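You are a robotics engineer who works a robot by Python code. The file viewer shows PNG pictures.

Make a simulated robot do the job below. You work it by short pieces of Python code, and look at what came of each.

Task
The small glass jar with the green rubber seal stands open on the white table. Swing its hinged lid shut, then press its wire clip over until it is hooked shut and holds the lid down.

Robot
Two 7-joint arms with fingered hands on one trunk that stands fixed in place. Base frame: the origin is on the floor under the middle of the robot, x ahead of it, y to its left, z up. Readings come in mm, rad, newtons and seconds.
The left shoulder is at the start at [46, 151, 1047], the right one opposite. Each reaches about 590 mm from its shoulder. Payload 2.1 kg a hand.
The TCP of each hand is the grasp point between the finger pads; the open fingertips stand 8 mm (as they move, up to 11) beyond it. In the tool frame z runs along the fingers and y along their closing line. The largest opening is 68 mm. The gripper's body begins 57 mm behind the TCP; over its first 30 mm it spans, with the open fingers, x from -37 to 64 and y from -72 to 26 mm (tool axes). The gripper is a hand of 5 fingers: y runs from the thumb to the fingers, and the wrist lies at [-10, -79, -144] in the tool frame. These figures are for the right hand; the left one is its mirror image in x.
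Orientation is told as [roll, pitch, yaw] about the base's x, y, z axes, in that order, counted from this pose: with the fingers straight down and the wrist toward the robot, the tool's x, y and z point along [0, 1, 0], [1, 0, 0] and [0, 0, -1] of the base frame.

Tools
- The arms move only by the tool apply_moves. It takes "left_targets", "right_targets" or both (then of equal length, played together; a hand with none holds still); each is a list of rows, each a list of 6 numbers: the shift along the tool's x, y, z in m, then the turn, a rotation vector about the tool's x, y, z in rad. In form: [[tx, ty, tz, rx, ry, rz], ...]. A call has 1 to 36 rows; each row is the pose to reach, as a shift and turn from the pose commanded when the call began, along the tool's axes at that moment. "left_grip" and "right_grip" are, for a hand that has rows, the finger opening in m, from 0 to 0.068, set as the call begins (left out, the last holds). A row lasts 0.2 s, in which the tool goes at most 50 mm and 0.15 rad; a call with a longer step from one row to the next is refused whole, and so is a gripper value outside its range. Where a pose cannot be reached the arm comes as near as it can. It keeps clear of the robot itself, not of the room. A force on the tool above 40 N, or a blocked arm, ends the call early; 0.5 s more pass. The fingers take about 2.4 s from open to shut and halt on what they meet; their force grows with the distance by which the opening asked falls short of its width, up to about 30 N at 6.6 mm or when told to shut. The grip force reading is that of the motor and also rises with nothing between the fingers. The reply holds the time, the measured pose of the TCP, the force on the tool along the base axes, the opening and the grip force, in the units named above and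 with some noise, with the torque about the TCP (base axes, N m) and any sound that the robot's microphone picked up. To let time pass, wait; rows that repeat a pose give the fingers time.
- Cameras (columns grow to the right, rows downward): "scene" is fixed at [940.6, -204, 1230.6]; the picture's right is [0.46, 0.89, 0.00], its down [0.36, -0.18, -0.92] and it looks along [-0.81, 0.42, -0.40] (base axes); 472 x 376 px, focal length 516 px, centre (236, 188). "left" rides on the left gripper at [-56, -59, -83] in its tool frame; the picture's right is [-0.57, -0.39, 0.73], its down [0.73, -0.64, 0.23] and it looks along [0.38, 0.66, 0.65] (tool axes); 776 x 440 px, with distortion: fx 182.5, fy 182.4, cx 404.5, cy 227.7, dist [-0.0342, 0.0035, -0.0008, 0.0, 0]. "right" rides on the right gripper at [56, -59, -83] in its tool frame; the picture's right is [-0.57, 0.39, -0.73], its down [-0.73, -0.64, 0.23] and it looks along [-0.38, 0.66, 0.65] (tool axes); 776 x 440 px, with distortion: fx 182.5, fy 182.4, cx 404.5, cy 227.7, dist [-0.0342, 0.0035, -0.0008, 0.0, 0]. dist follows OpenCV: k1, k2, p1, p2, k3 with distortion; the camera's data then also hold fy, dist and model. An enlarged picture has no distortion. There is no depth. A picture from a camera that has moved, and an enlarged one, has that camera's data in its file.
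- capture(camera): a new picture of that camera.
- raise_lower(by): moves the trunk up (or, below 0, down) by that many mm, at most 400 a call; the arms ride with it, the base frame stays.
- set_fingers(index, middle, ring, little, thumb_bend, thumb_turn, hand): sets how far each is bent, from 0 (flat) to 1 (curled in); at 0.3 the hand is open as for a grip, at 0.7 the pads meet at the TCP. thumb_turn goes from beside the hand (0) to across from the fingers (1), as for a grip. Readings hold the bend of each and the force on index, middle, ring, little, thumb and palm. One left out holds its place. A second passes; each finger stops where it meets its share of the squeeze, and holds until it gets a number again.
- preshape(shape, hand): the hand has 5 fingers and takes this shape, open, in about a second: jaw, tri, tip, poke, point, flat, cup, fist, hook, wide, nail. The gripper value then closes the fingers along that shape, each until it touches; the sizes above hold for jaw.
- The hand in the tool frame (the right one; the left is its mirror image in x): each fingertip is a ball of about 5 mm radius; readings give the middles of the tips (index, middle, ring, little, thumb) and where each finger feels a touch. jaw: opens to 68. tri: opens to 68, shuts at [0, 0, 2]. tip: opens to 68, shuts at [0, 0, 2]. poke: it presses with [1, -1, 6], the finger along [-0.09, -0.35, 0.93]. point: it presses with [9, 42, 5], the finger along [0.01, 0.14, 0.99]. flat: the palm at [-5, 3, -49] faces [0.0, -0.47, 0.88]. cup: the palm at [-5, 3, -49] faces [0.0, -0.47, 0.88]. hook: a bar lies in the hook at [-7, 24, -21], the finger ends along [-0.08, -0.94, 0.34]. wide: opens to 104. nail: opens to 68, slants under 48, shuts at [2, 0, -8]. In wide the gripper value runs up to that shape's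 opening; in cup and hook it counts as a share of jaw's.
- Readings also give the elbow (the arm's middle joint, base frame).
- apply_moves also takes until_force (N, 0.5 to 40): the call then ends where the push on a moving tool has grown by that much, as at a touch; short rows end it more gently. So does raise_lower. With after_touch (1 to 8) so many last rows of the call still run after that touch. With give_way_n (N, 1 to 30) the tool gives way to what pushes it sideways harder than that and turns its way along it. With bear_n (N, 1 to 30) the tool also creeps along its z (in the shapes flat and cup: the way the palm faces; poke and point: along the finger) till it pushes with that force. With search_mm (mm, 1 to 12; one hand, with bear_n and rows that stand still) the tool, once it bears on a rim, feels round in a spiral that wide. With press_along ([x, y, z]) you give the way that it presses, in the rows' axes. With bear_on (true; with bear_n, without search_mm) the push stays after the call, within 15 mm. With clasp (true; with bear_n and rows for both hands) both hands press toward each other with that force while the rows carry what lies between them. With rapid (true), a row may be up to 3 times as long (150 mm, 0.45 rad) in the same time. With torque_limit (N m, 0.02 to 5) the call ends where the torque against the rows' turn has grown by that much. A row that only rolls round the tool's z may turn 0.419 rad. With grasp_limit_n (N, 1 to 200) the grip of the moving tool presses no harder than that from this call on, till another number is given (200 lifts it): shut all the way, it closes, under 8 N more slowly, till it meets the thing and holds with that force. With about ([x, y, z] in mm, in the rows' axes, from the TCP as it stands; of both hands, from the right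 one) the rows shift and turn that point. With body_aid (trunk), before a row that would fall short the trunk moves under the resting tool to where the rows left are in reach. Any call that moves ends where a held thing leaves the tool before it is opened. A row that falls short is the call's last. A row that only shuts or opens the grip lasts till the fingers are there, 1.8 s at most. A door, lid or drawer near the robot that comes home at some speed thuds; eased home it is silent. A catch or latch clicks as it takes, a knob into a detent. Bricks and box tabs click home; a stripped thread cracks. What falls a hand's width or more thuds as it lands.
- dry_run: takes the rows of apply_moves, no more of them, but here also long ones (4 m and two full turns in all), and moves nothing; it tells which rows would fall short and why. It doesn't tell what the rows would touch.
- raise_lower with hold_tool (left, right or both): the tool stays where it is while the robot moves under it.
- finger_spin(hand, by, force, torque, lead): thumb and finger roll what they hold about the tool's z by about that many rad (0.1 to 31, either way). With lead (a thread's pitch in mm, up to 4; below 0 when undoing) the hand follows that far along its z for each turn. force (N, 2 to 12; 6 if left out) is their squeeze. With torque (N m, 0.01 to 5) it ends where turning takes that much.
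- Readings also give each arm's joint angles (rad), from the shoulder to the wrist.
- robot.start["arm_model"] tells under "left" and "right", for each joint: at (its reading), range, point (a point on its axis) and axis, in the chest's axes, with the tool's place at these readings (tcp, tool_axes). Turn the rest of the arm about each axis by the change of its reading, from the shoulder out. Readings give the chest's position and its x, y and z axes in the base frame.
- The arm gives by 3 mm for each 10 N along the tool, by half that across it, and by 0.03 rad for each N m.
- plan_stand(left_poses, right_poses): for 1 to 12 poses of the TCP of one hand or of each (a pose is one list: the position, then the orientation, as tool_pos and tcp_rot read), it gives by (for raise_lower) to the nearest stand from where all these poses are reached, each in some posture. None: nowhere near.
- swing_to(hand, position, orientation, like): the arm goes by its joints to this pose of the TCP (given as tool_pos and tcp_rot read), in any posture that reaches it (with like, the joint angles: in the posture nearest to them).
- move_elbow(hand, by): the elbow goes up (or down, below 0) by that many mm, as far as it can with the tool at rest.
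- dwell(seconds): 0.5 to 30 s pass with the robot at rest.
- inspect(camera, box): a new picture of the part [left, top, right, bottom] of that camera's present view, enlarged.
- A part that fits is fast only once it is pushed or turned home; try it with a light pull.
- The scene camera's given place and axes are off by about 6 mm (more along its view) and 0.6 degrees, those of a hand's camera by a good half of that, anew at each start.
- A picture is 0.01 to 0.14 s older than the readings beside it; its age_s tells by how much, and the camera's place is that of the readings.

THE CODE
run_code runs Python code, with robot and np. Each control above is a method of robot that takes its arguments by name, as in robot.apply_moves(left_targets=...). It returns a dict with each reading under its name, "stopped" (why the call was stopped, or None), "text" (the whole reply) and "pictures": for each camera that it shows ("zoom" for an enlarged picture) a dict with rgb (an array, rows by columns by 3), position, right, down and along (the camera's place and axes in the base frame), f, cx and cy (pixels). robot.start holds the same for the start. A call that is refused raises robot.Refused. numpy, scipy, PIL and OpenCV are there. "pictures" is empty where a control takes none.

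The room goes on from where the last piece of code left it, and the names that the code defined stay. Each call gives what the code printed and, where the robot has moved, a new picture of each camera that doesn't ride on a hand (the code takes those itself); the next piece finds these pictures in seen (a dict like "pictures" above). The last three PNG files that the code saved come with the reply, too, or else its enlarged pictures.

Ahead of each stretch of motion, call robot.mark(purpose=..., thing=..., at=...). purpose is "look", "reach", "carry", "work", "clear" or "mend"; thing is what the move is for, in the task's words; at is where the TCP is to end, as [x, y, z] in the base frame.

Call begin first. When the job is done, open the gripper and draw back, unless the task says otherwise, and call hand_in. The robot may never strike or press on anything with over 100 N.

Request:
begin()

```text
The code runs in /workdir/runs/start0.
clock: 0.0
left_tool_pos: [304.1, 257.5, 1016.0]
left_tcp_rot: [0.0, 0.0, 0.001]
left_wrist_force: [-0.2, -0.7, -0.4]
left_wrist_torque: [0.01, -0.01, -0.01]
left_gripper_width: 67.2
left_grip_force: 0.1
left_shape: jaw
left_bend: [0.3, 0.3, 0.3, 0.3, 0.3, 0.97]
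left_finger forces: [0.0, 0.0, 0.0, 0.0, 0.0, 0.0]
left_fingertips: [[-4.2, 38.0, 1.5], [7.3, 39.5, 3.1], [17.5, 39.3, -0.2], [27.8, 37.9, -11.6], [-0.2, -38.7, 0.6]]
left_joint angles: [0.403, 1.716, 0.213, 2.187, 1.595, -1.37, 0.654]
left_elbow: [58.7, 366.3, 1088.9]
right_tool_pos: [380.4, -25.8, 1048.1]
right_tcp_rot: [-0.002, 0.001, 0.001]
right_wrist_force: [0.8, 0.2, 0.9]
right_wrist_torque: [-0.01, -0.01, 0.02]
right_gripper_width: 67.8
right_grip_force: 0.0
right_shape: jaw
right_bend: [0.3, 0.3, 0.3, 0.3, 0.3, 0.97]
right_finger forces: [0.0, 0.0, 0.0, 0.0, 0.0, 0.0]
right_fingertips: [[3.7, 38.0, 2.2], [-7.0, 38.7, 3.1], [-18.5, 39.6, 0.0], [-27.6, 37.3, -11.8], [-0.2, -39.8, 1.8]]
right_joint angles: [1.909, 0.389, -1.178, 1.717, -1.937, 1.831, -1.939]
right_elbow: [250.7, -213.1, 1103.7]
trunk travel left (down, up): [-288.0, 616.0]
chest position: [29.7, 1.3, 1049.2]
chest axes: [[0.993, 0.0, -0.1182], [-0.0002, 1.0, -0.0014], [0.1182, 0.0014, 0.993]]
at 0 s; pictures: scene
```

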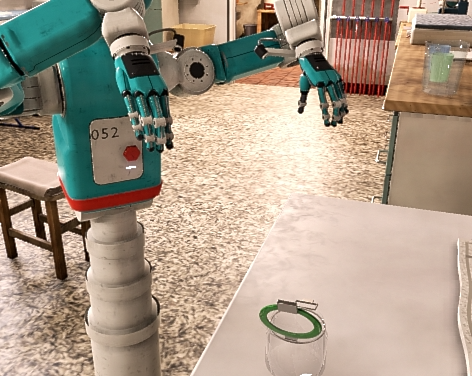

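```python
from PIL import Image
import json
def save(p,name,scale=1):
    im=Image.fromarray(np.asarray(p['rgb']).astype(np.uint8))
    if scale!=1: im=im.resize((int(im.width*scale),int(im.height*scale)),Image.LANCZOS)
    im.save(name)
def meta(p): return {k:v for k,v in p.items() if k!='rgb'}
print(robot.start.keys())
print(robot.start['arm_model'])
z=robot.inspect(camera='scene',box=[240,276,350,376]); 
print(z['text']); z0=z['pictures']['zoom']; print(meta(z0), z0['rgb'].shape)
save(z0,'z.png')
l=robot.capture(camera='left')['pictures']['left']; r=robot.capture(camera='right')['pictures']['right']
print(meta(l));print(meta(r))
save(l,'l.png',1.5);save(r,'r.png',1.5)
l0,r0=l,r
```

```text
dict_keys(['stopped', 'text', 'clock', 'left_tool_pos', 'left_tcp_rot', 'left_wrist_force', 'left_wrist_torque', 'left_gripper_width', 'left_grip_force', 'left_shape', 'left_bend', 'left_finger forces', 'left_fingertips', 'left_joint angles', 'left_elbow', 'right_tool_pos', 'right_tcp_rot', 'right_wrist_force', 'right_wrist_torque', 'right_gripper_width', 'right_grip_force', 'right_shape', 'right_bend', 'right_finger forces', 'right_fingertips', 'right_joint angles', 'right_elbow', 'trunk travel left (down, up)', 'chest position', 'chest axes', 'pictures', 'arm_model'])
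{'left': {'at': [0.40335, 1.71531, 0.21328, 2.18672, 1.59523, -1.37096, 0.65397], 'range': [[-1.15192, 2.96706], [-0.40143, 2.56563], [-2.56563, 2.56563], [0.03491, 2.51327], [-2.86234, 2.86234], [-2.00713, 2.00713], [-3.00197, 3.00197]], 'point': [[15.7, 90.2, 0.0], [15.7, 149.4, 0.1], [11.9, 214.2, 8.9], [23.8, 364.7, 44.0], [79.6, 346.2, 80.8], [175.3, 264.3, 135.0], [213.4, 264.4, 95.4]], 'axis': [[0.0002, -1.0, -0.0014], [0.9181, -0.0004, 0.3963], [0.0572, -0.9894, -0.1336], [0.5775, 0.142, -0.8039], [-0.6978, 0.597, -0.3958], [-0.4377, -0.7928, -0.4242], [-0.6943, -0.0017, 0.7197]], 'slides': [False, False, False, False, False, False, False], 'tcp': [271.4, 254.8, 1.8], 'tool_axes': [[-0.0001, 1.0, 0.0023], [0.9926, -0.0001, 0.1214], [0.1214, 0.0023, -0.9926]]}, 'right': {'at': [1.90922, 0.38851, -1.17827, 1.71758, -1.93784, 1.83102, -1.93976], 'range': [[-1.15192, 2.96706], [-0.40143, 2.56563], [-2.56563, 2.56563], [0.03491, 2.51327], [-2.86234, 2.86234], [-2.00713, 2.00713], [-3.00197, 3.00197]], 'point': [[15.7, -93.1, -0.2], [15.7, -152.3, -0.3], [72.9, -177.2, 20.0], [211.2, -213.4, 79.6], [238.5, -161.7, 116.8], [248.2, -38.2, 175.5], [286.4, -38.1, 135.9]], 'axis': [[0.0002, -1.0, -0.0014], [0.3358, 0.0014, -0.9419], [0.8718, -0.3791, 0.3103], [-0.4467, -0.3552, 0.8211], [0.0714, 0.9007, 0.4285], [-0.6721, 0.3609, -0.6466], [0.6939, 0.002, -0.7201]], 'slides': [False, False, False, False, False, False, False], 'tcp': [344.3, -28.0, 42.3], 'tool_axes': [[-0.0012, 1.0, 0.0016], [0.9927, 0.001, 0.1208], [0.1208, 0.0017, -0.9927]]}}
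3.76 times; it has an f, cx and cy of its own
{'position': array([ 940.6, -204. , 1230.6]), 'right': array([0.4568, 0.8896, 0.    ]), 'down': array([ 0.3588, -0.1843, -0.915 ]), 'along': array([-0.814 ,  0.418 , -0.4034]), 'f': 1942.1, 'cx': 14.2, 'cy': -330.9, 'age_s': 0.132} (376, 472, 3)
{'position': array([ 245.6,  202.7, 1098.1]), 'right': array([-0.3879, -0.5662, -0.7273]), 'down': array([-0.6404,  0.733 , -0.2291]), 'along': array([ 0.6629,  0.3769, -0.647 ]), 'f': 182.5, 'cx': 404.5, 'cy': 227.7, 'fy': 182.4, 'dist': array([-0.0342,  0.0035, -0.0008,  0.    ,  0.    ]), 'model': 'radial', 'age_s': 0.116}
{'position': array([ 323. ,   30.2, 1130.3]), 'right': array([ 0.3886, -0.5665,  0.7267]), 'down': array([-0.6403, -0.7332, -0.2291]), 'along': array([ 0.6626, -0.3763, -0.6476]), 'f': 182.5, 'cx': 404.5, 'cy': 227.7, 'fy': 182.4, 'dist': array([-0.0342,  0.0035, -0.0008,  0.    ,  0.    ]), 'model': 'radial', 'age_s': 0.118}
at 0 s; pictures: z.png, l.png, r.png
```

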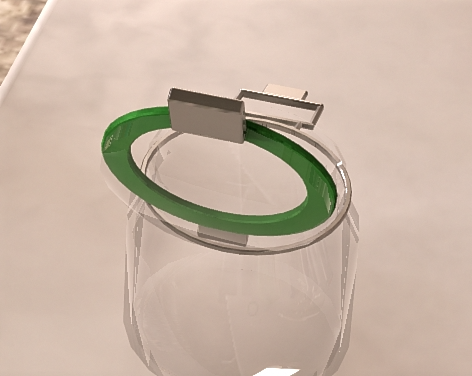

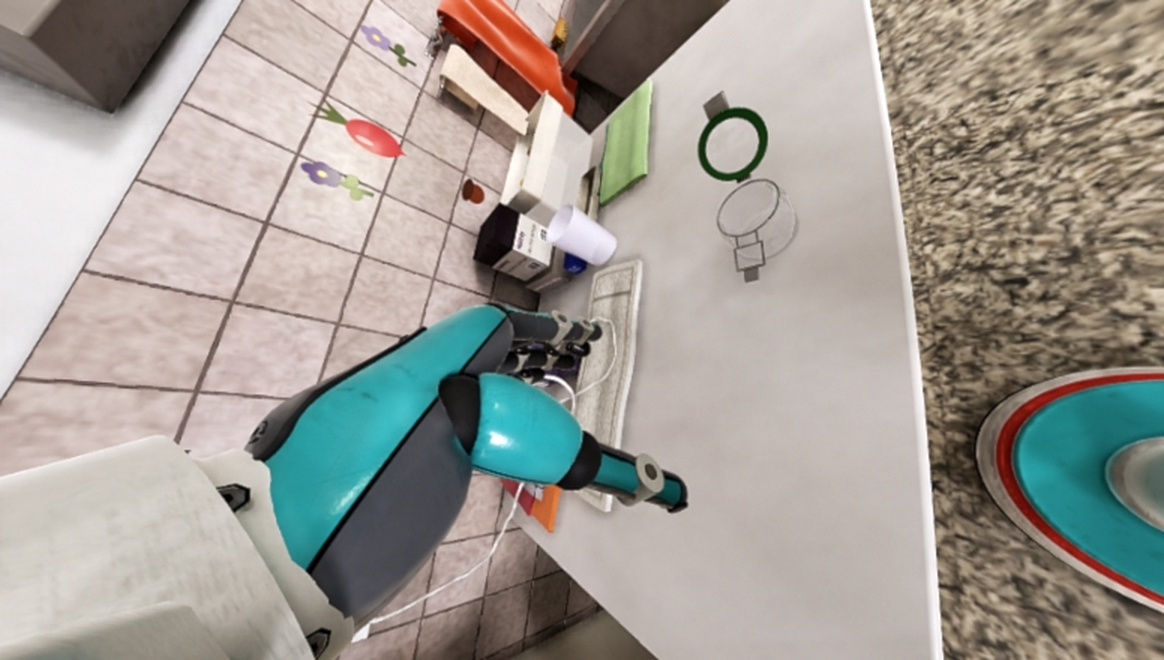

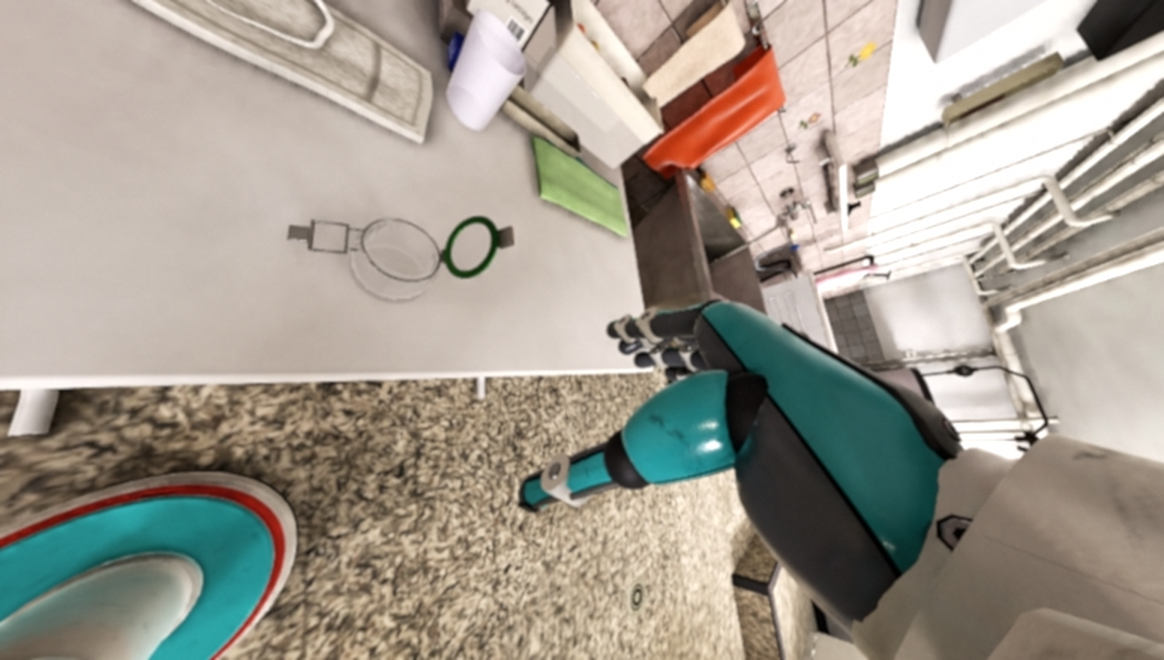

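```python
zl=robot.inspect(camera='left',box=[430,50,570,200])['pictures']['zoom']; print(meta(zl), zl['rgb'].shape)
zr=robot.inspect(camera='right',box=[180,120,355,220])['pictures']['zoom']; print(meta(zr), zr['rgb'].shape)
zs=robot.inspect(camera='scene',box=[252,290,332,354])['pictures']['zoom']; print(meta(zs), zs['rgb'].shape)
save(zl,'zl.png',2);save(zr,'zr.png',2);save(zs,'zs.png',2.5)
```

```text
{'position': array([ 245.6,  202.7, 1098.1]), 'right': array([-0.3879, -0.5662, -0.7273]), 'down': array([-0.6404,  0.733 , -0.2291]), 'along': array([ 0.6629,  0.3769, -0.647 ]), 'f': 506.4, 'cx': 110.2, 'cy': 519.5, 'age_s': 0.116} (443, 776, 3)
{'position': array([ 323. ,   30.2, 1130.3]), 'right': array([ 0.3886, -0.5665,  0.7267]), 'down': array([-0.6403, -0.7332, -0.2291]), 'along': array([ 0.6626, -0.3763, -0.6476]), 'f': 753.4, 'cx': 980.7, 'cy': 471.7, 'age_s': 0.118} (443, 776, 3)
{'position': array([ 940.6, -204. , 1230.6]), 'right': array([0.4568, 0.8896, 0.    ]), 'down': array([ 0.3588, -0.1843, -0.915 ]), 'along': array([-0.814 ,  0.418 , -0.4034]), 'f': 3034.6, 'cx': -93.0, 'cy': -599.2, 'age_s': 0.132} (376, 472, 3)
at 0 s; pictures: zl.png, zr.png, zs.png
```

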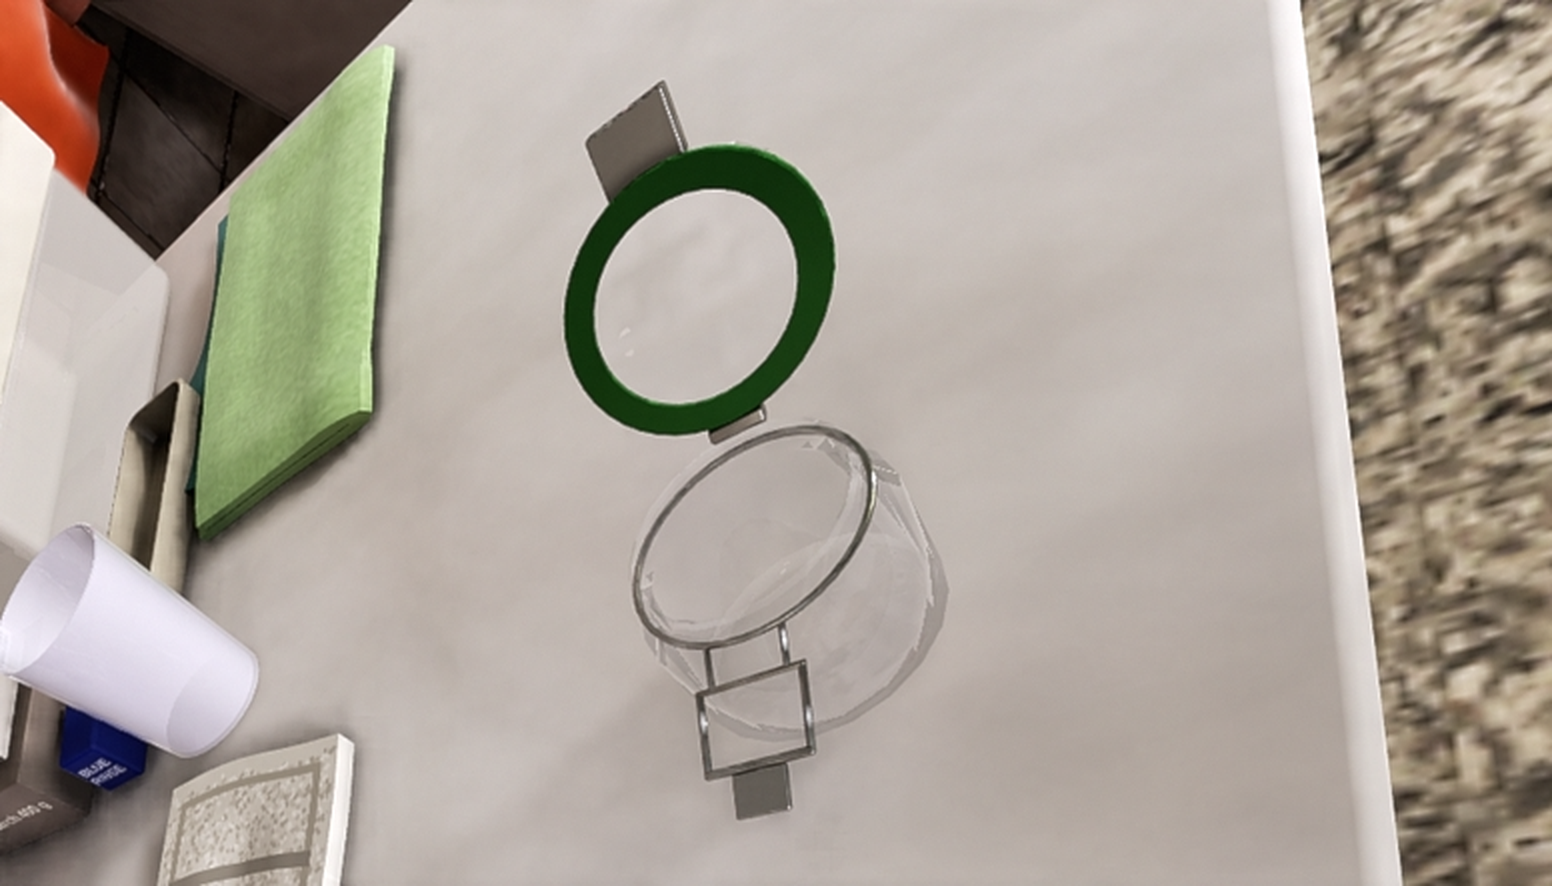

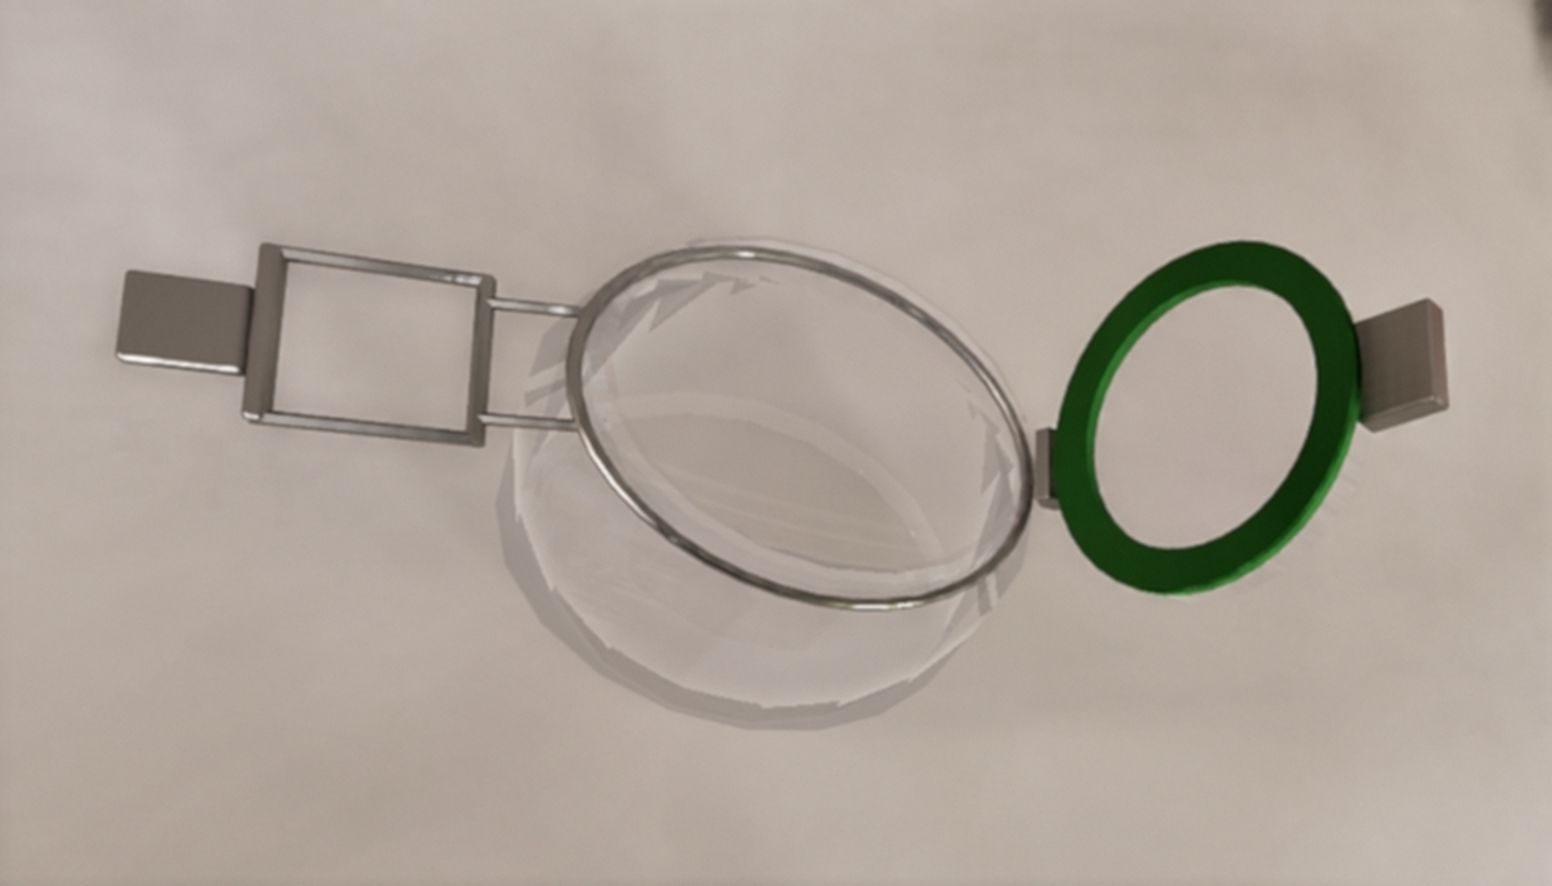

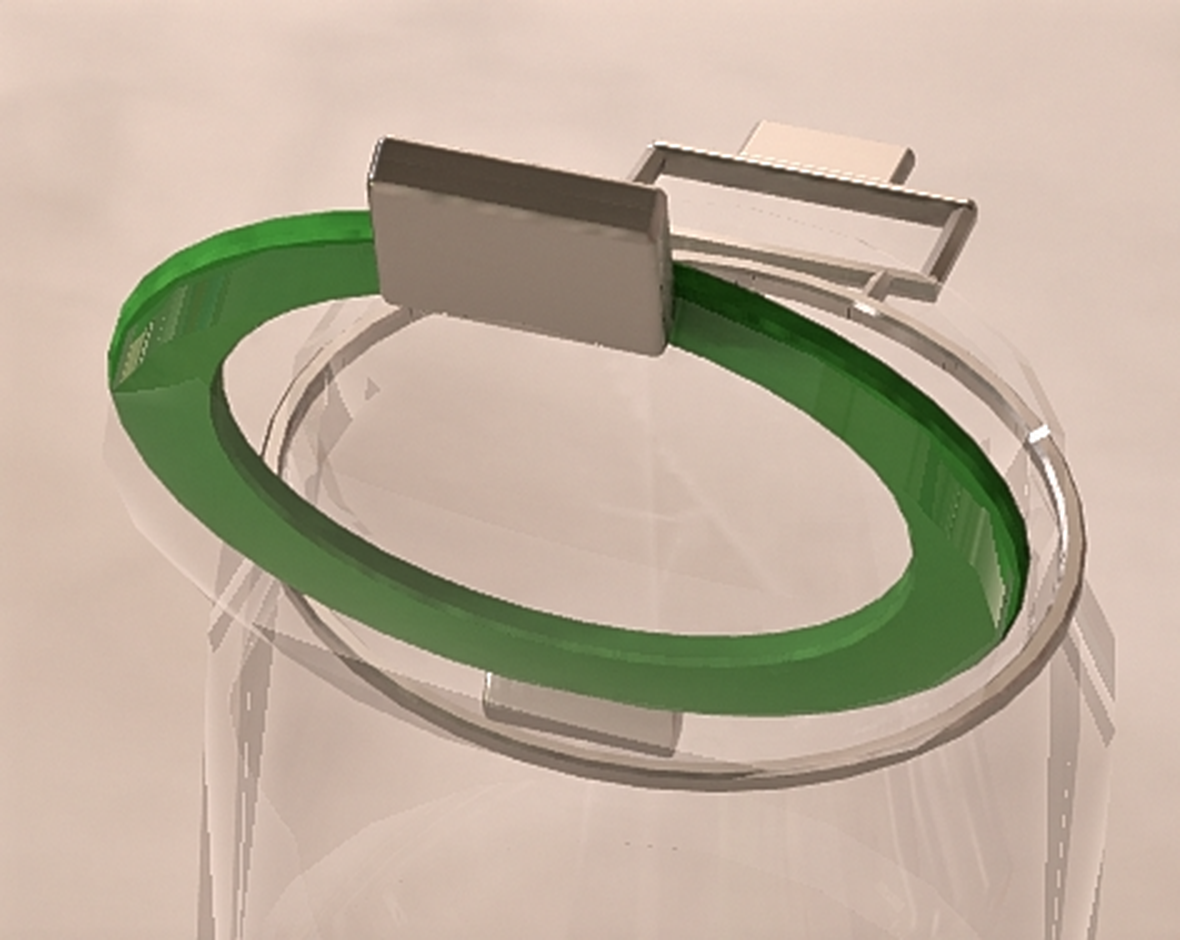

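```python
zl2=robot.inspect(camera='left',box=[468,115,538,195])['pictures']['zoom']; print(meta(zl2), zl2['rgb'].shape)
zr2=robot.inspect(camera='right',box=[186,135,256,180])['pictures']['zoom']; print(meta(zr2), zr2['rgb'].shape)
zl3=robot.inspect(camera='left',box=[455,55,525,130])['pictures']['zoom']; print(meta(zl3), zl3['rgb'].shape)
save(zl2,'zl2.png',2);save(zr2,'zr2.png',2);save(zl3,'zl3.png',2)
```

```text
{'position': array([ 245.6,  202.7, 1098.1]), 'right': array([-0.3879, -0.5662, -0.7273]), 'down': array([-0.6404,  0.733 , -0.2291]), 'along': array([ 0.6629,  0.3769, -0.647 ]), 'f': 972.2, 'cx': -148.1, 'cy': 617.7, 'age_s': 0.116} (443, 776, 3)
{'position': array([ 323. ,   30.2, 1130.3]), 'right': array([ 0.3886, -0.5665,  0.7267]), 'down': array([-0.6403, -0.7332, -0.2291]), 'along': array([ 0.6626, -0.3763, -0.6476]), 'f': 1661.2, 'cx': 2127.6, 'cy': 886.6, 'age_s': 0.118} (443, 776, 3)
{'position': array([ 245.6,  202.7, 1098.1]), 'right': array([-0.3879, -0.5662, -0.7273]), 'down': array([-0.6404,  0.733 , -0.2291]), 'along': array([ 0.6629,  0.3769, -0.647 ]), 'f': 996.3, 'cx': -94.3, 'cy': 981.7, 'age_s': 0.116} (443, 776, 3)
at 0 s; pictures: zl2.png, zr2.png, zl3.png
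```

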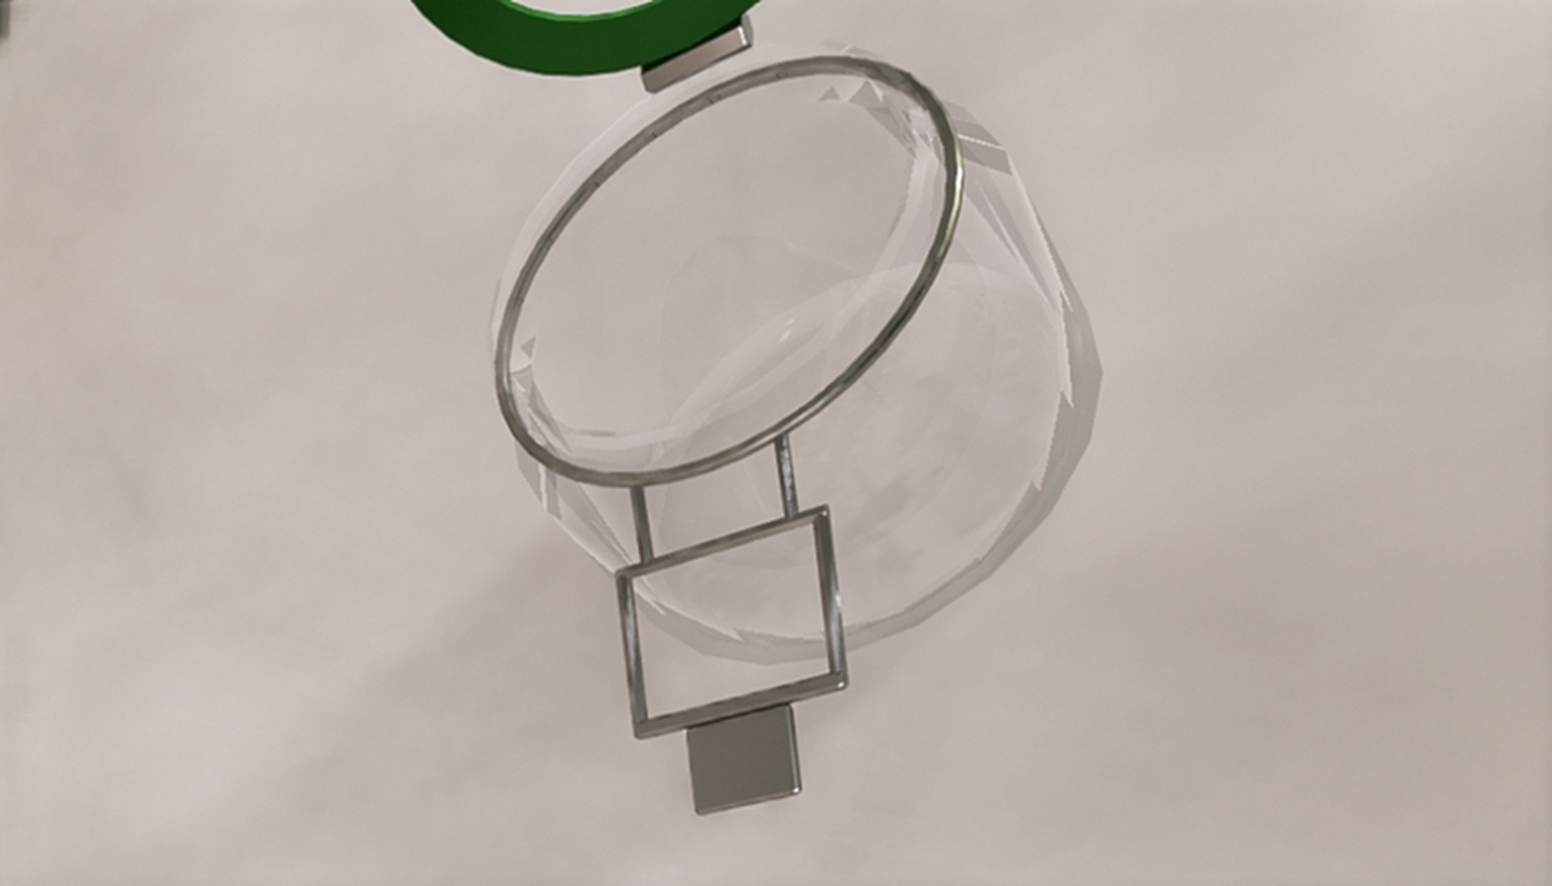

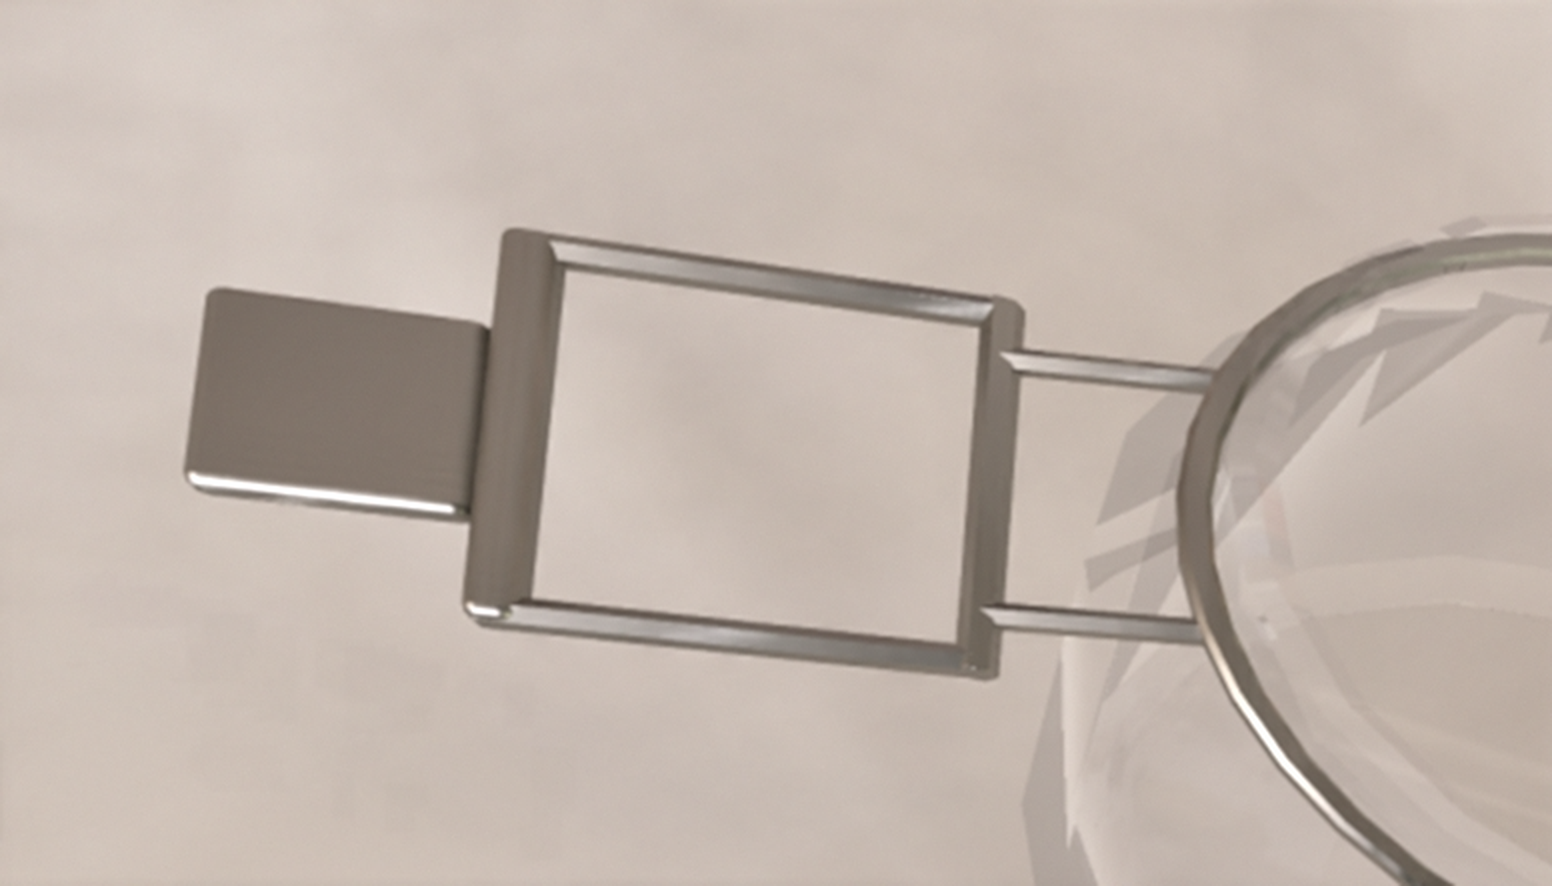

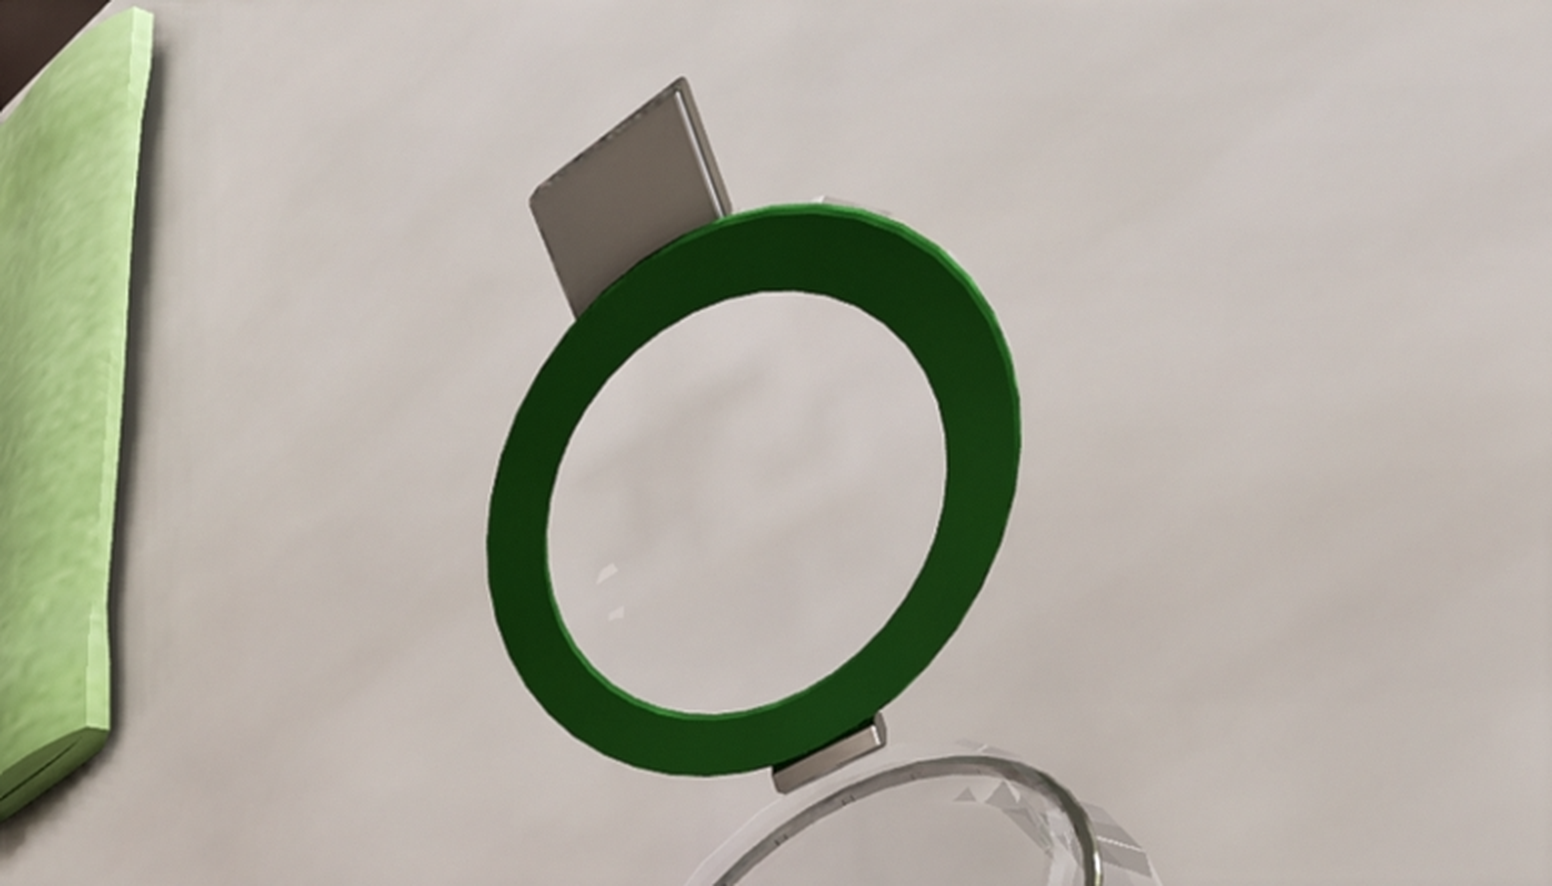

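```python
def ray(p,u,v,s=1):
    u=(u+0.5)/s-0.5; v=(v+0.5)/s-0.5
    d=np.array(p['right'])*(u-p['cx'])/p['f']+np.array(p['down'])*(v-p['cy'])/p['f']+np.array(p['along'])
    return np.array(p['position'],float),d/np.linalg.norm(d)
def tri(rs):
    A=np.zeros((3,3));b=np.zeros(3)
    for o,d in rs:
        M=np.eye(3)-np.outer(d,d);A+=M;b+=M@o
    x=np.linalg.solve(A,b)
    return x,[round(float(np.linalg.norm(np.cross(x-o,d))),1) for o,d in rs]
def proj(p,X,s=1):
    X=np.atleast_2d(X)-np.array(p['position'])
    z=X@np.array(p['along'])
    x=X@np.array(p['right'])/z; y=X@np.array(p['down'])/z
    if 'dist' in p:
        k1,k2,p1,p2,k3=p['dist']; r2=x*x+y*y; k=1+k1*r2+k2*r2**2
        x,y=x*k+2*p1*x*y+p2*(r2+2*x*x), y*k+p1*(r2+2*y*y)+2*p2*x*y
    return np.c_[(x*p['f']+p['cx']+.5)*s-.5,(y*p['f']+p['cy']+.5)*s-.5]
np.set_printoptions(precision=3,suppress=True,linewidth=160)
obs={
'pivA':[(zl2,824,512,2),(zr2,980,672,2)],
'pivB':[(zl2,620,577,2),(zr2,1004,302,2),(zs,935,292,2.5)],
'barA':[(zl2,845,680,2),(zr2,495,615,2),(zs,650,150,2.5)],
'barB':[(zl2,636,731,2),(zr2,533,238,2),(zs,975,212,2.5)],
'tabA':[(zl2,799,792,2),(zr2,190,480,2),(zs,760,125,2.5)],
'tabB':[(zl2,697,812,2),(zr2,212,292,2),(zs,912,153,2.5)],
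'tonA':[(zl3,683,80,2),(zr,1442,403,2),(zs,378,160,2.5)],
'tonB':[(zl3,532,198,2),(zr,1434,303,2),(zs,660,210,2.5)],
'hinA':[(zl2,750,30,2),(zr,1052,503,2),(zs,484,695,2.5)],
'hinB':[(zl2,647,75,2),(zr,1050,432,2),(zs,680,730,2.5)],
}
for k,o in obs.items():
    rs=[ray(*a) for a in o]
    print(k,*tri(rs),' hands only',*tri(rs[:2]))
```

```text
pivA [446.349 136.858 807.545] [0.1, 0.1]  hands only [446.349 136.858 807.545] [0.1, 0.1]
pivB [474.755 159.261 795.637] [2.8, 4.8, 3.2]  hands only [467.705 158.879 808.092] [0.3, 0.3]
barA [434.523 154.242 787.035] [2.8, 4.6, 2.9]  hands only [428.943 153.956 799.534] [0.2, 0.2]
barB [457.032 176.802 787.085] [2.9, 4.7, 3.1]  hands only [450.436 175.707 800.039] [0.0, 0.0]
tabA [429.727 170.65  781.628] [2.9, 4.8, 3.0]  hands only [424.05  169.747 794.867] [0.1, 0.1]
tabB [440.59  181.442 781.888] [3.0, 4.9, 3.2]  hands only [434.368 180.165 795.5  ] [0.1, 0.1]
tonA [545.665  50.838 891.733] [2.9, 3.6, 2.1]  hands only [536.934  53.378 899.86 ] [0.2, 0.2]
tonB [560.562  66.461 891.839] [2.6, 3.6, 2.4]  hands only [551.981  68.603 899.539] [0.1, 0.1]
hinA [517.642  82.471 809.383] [2.9, 4.6, 2.9]  hands only [509.156  84.679 821.228] [0.4, 0.4]
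hinB [529.021  94.036 810.014] [3.3, 4.8, 2.9]  hands only [519.25   95.784 822.844] [0.2, 0.2]
at 0 s; pictures: none, as the robot has not moved
```

```python
from scipy.spatial.transform import Rotation as Rot
from PIL import ImageDraw
R0=np.array([[0,1,0],[1,0,0],[0,0,-1.]]).T
def Rof(rpy): return Rot.from_euler('xyz',rpy).as_matrix()@R0
def rpyof(R): return Rot.from_matrix(R@R0.T).as_euler('xyz')
def pose(rd,h): return np.array(rd[h+'_tool_pos'],float),Rof(rd[h+'_tcp_rot'])
def tips(rd,h):
    p,R=pose(rd,h); return p+np.array(rd[h+'_fingertips'])@R.T
def overlay(p,name,s=2,pts=(),rad=5,lines=()):
    im=Image.fromarray(np.asarray(p['rgb']).astype(np.uint8)); im=im.resize((int(im.width*s),int(im.height*s)),Image.LANCZOS)
    d=ImageDraw.Draw(im)
    for X in pts:
        X=np.array(X); v=X-p['position']; v/=np.linalg.norm(v)
        a=np.cross(v,[0.1,0.2,1]);a/=np.linalg.norm(a);b=np.cross(v,a)
        t=np.linspace(0,2*np.pi,40)
        q=proj(p,X+rad*(np.outer(np.cos(t),a)+np.outer(np.sin(t),b)),s)
        d.line([tuple(x) for x in q],fill=(255,0,0),width=1)
    for L in lines:
        q=proj(p,np.array(L),s); d.line([tuple(x) for x in q],fill=(0,80,255),width=1)
    im.save(name)
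st=robot.start
c=robot.inspect(camera='scene',box=[110,85,190,160]); print(c.keys()); sR=c['pictures']['zoom']
sL=robot.inspect(camera='scene',box=[282,65,362,135])['pictures']['zoom']
overlay(sR,'a.png',2.5,tips(st,'right')); overlay(sL,'b.png',2.5,tips(st,'left'))
fr=robot.inspect(camera='right',box=[330,190,520,350])['pictures']['zoom']
overlay(fr,'c.png',2,tips(st,'right'))
```

```text
dict_keys(['stopped', 'text', '5.01 times; it has an f, cx and cy of its own', 'pictures'])
at 0 s; pictures: a.png, b.png, c.png
```

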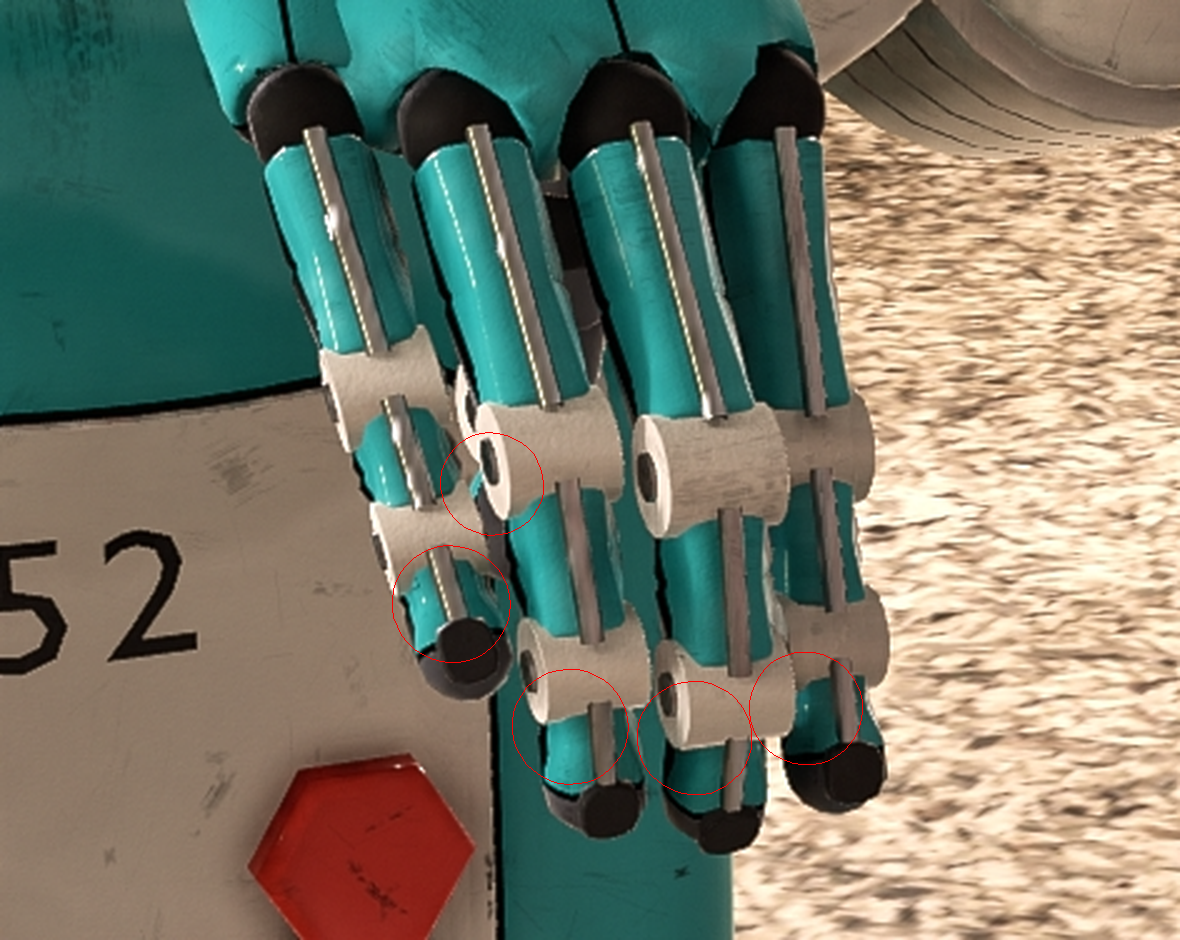

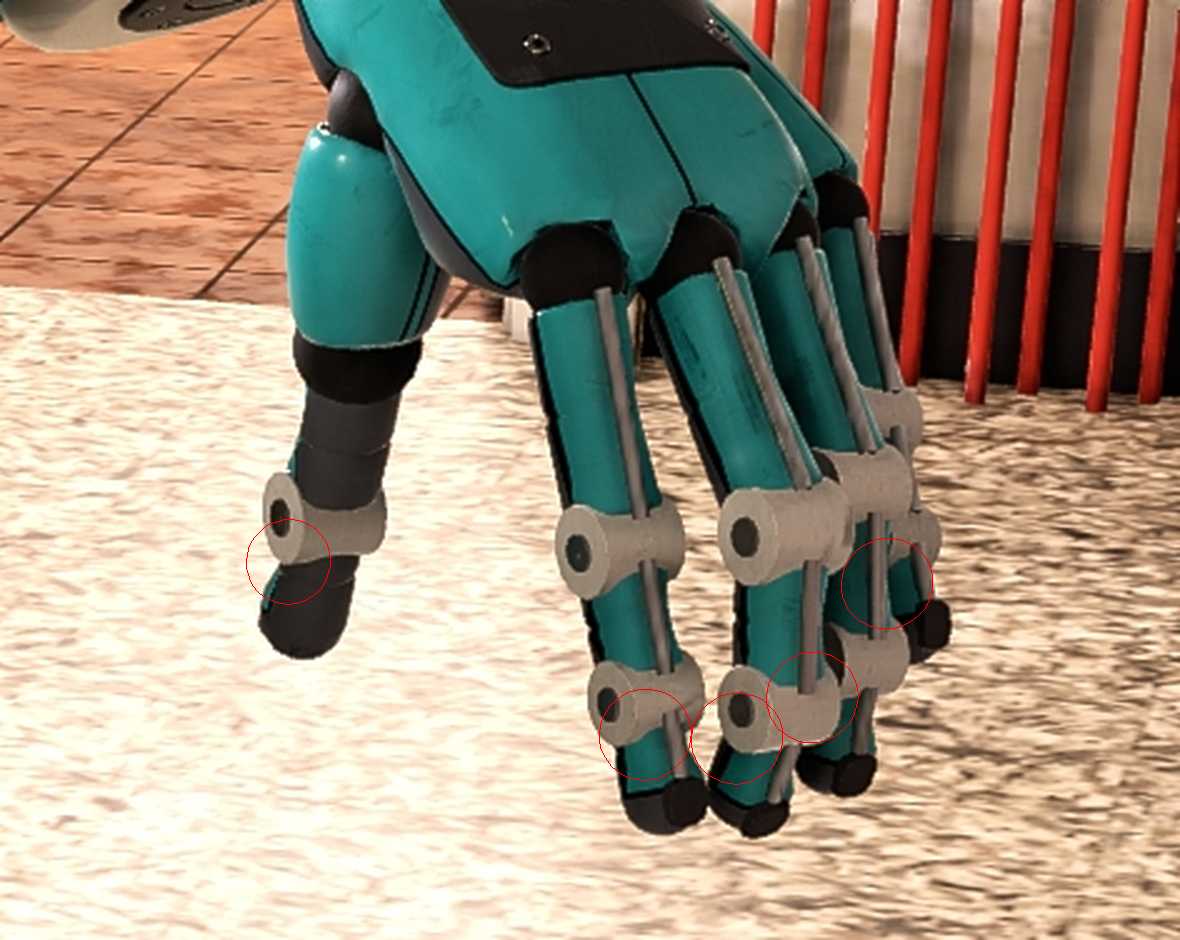

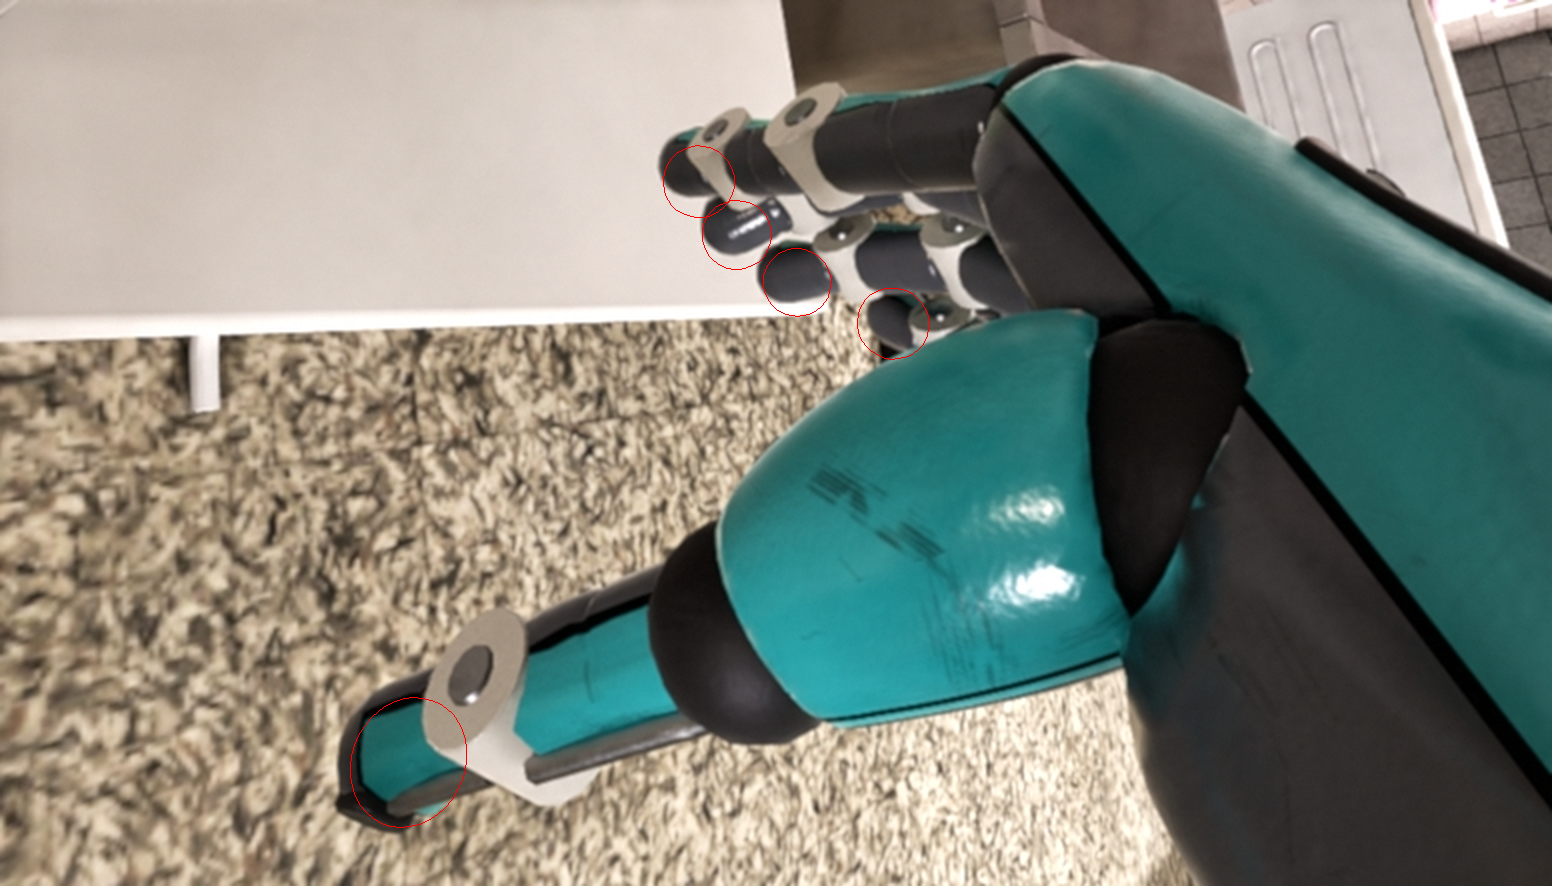

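```python
fl=robot.inspect(camera='left',box=[330,195,480,355])['pictures']['zoom']
overlay(fl,'a.png',2,tips(st,'left'))
tl=robot.inspect(camera='left',box=[360,40,460,200])['pictures']['zoom']
tr=robot.inspect(camera='right',box=[250,20,440,170])['pictures']['zoom']
save(tl,'b.png',2);save(tr,'c.png',2)
```

```text
at 0 s; pictures: a.png, b.png, c.png
```

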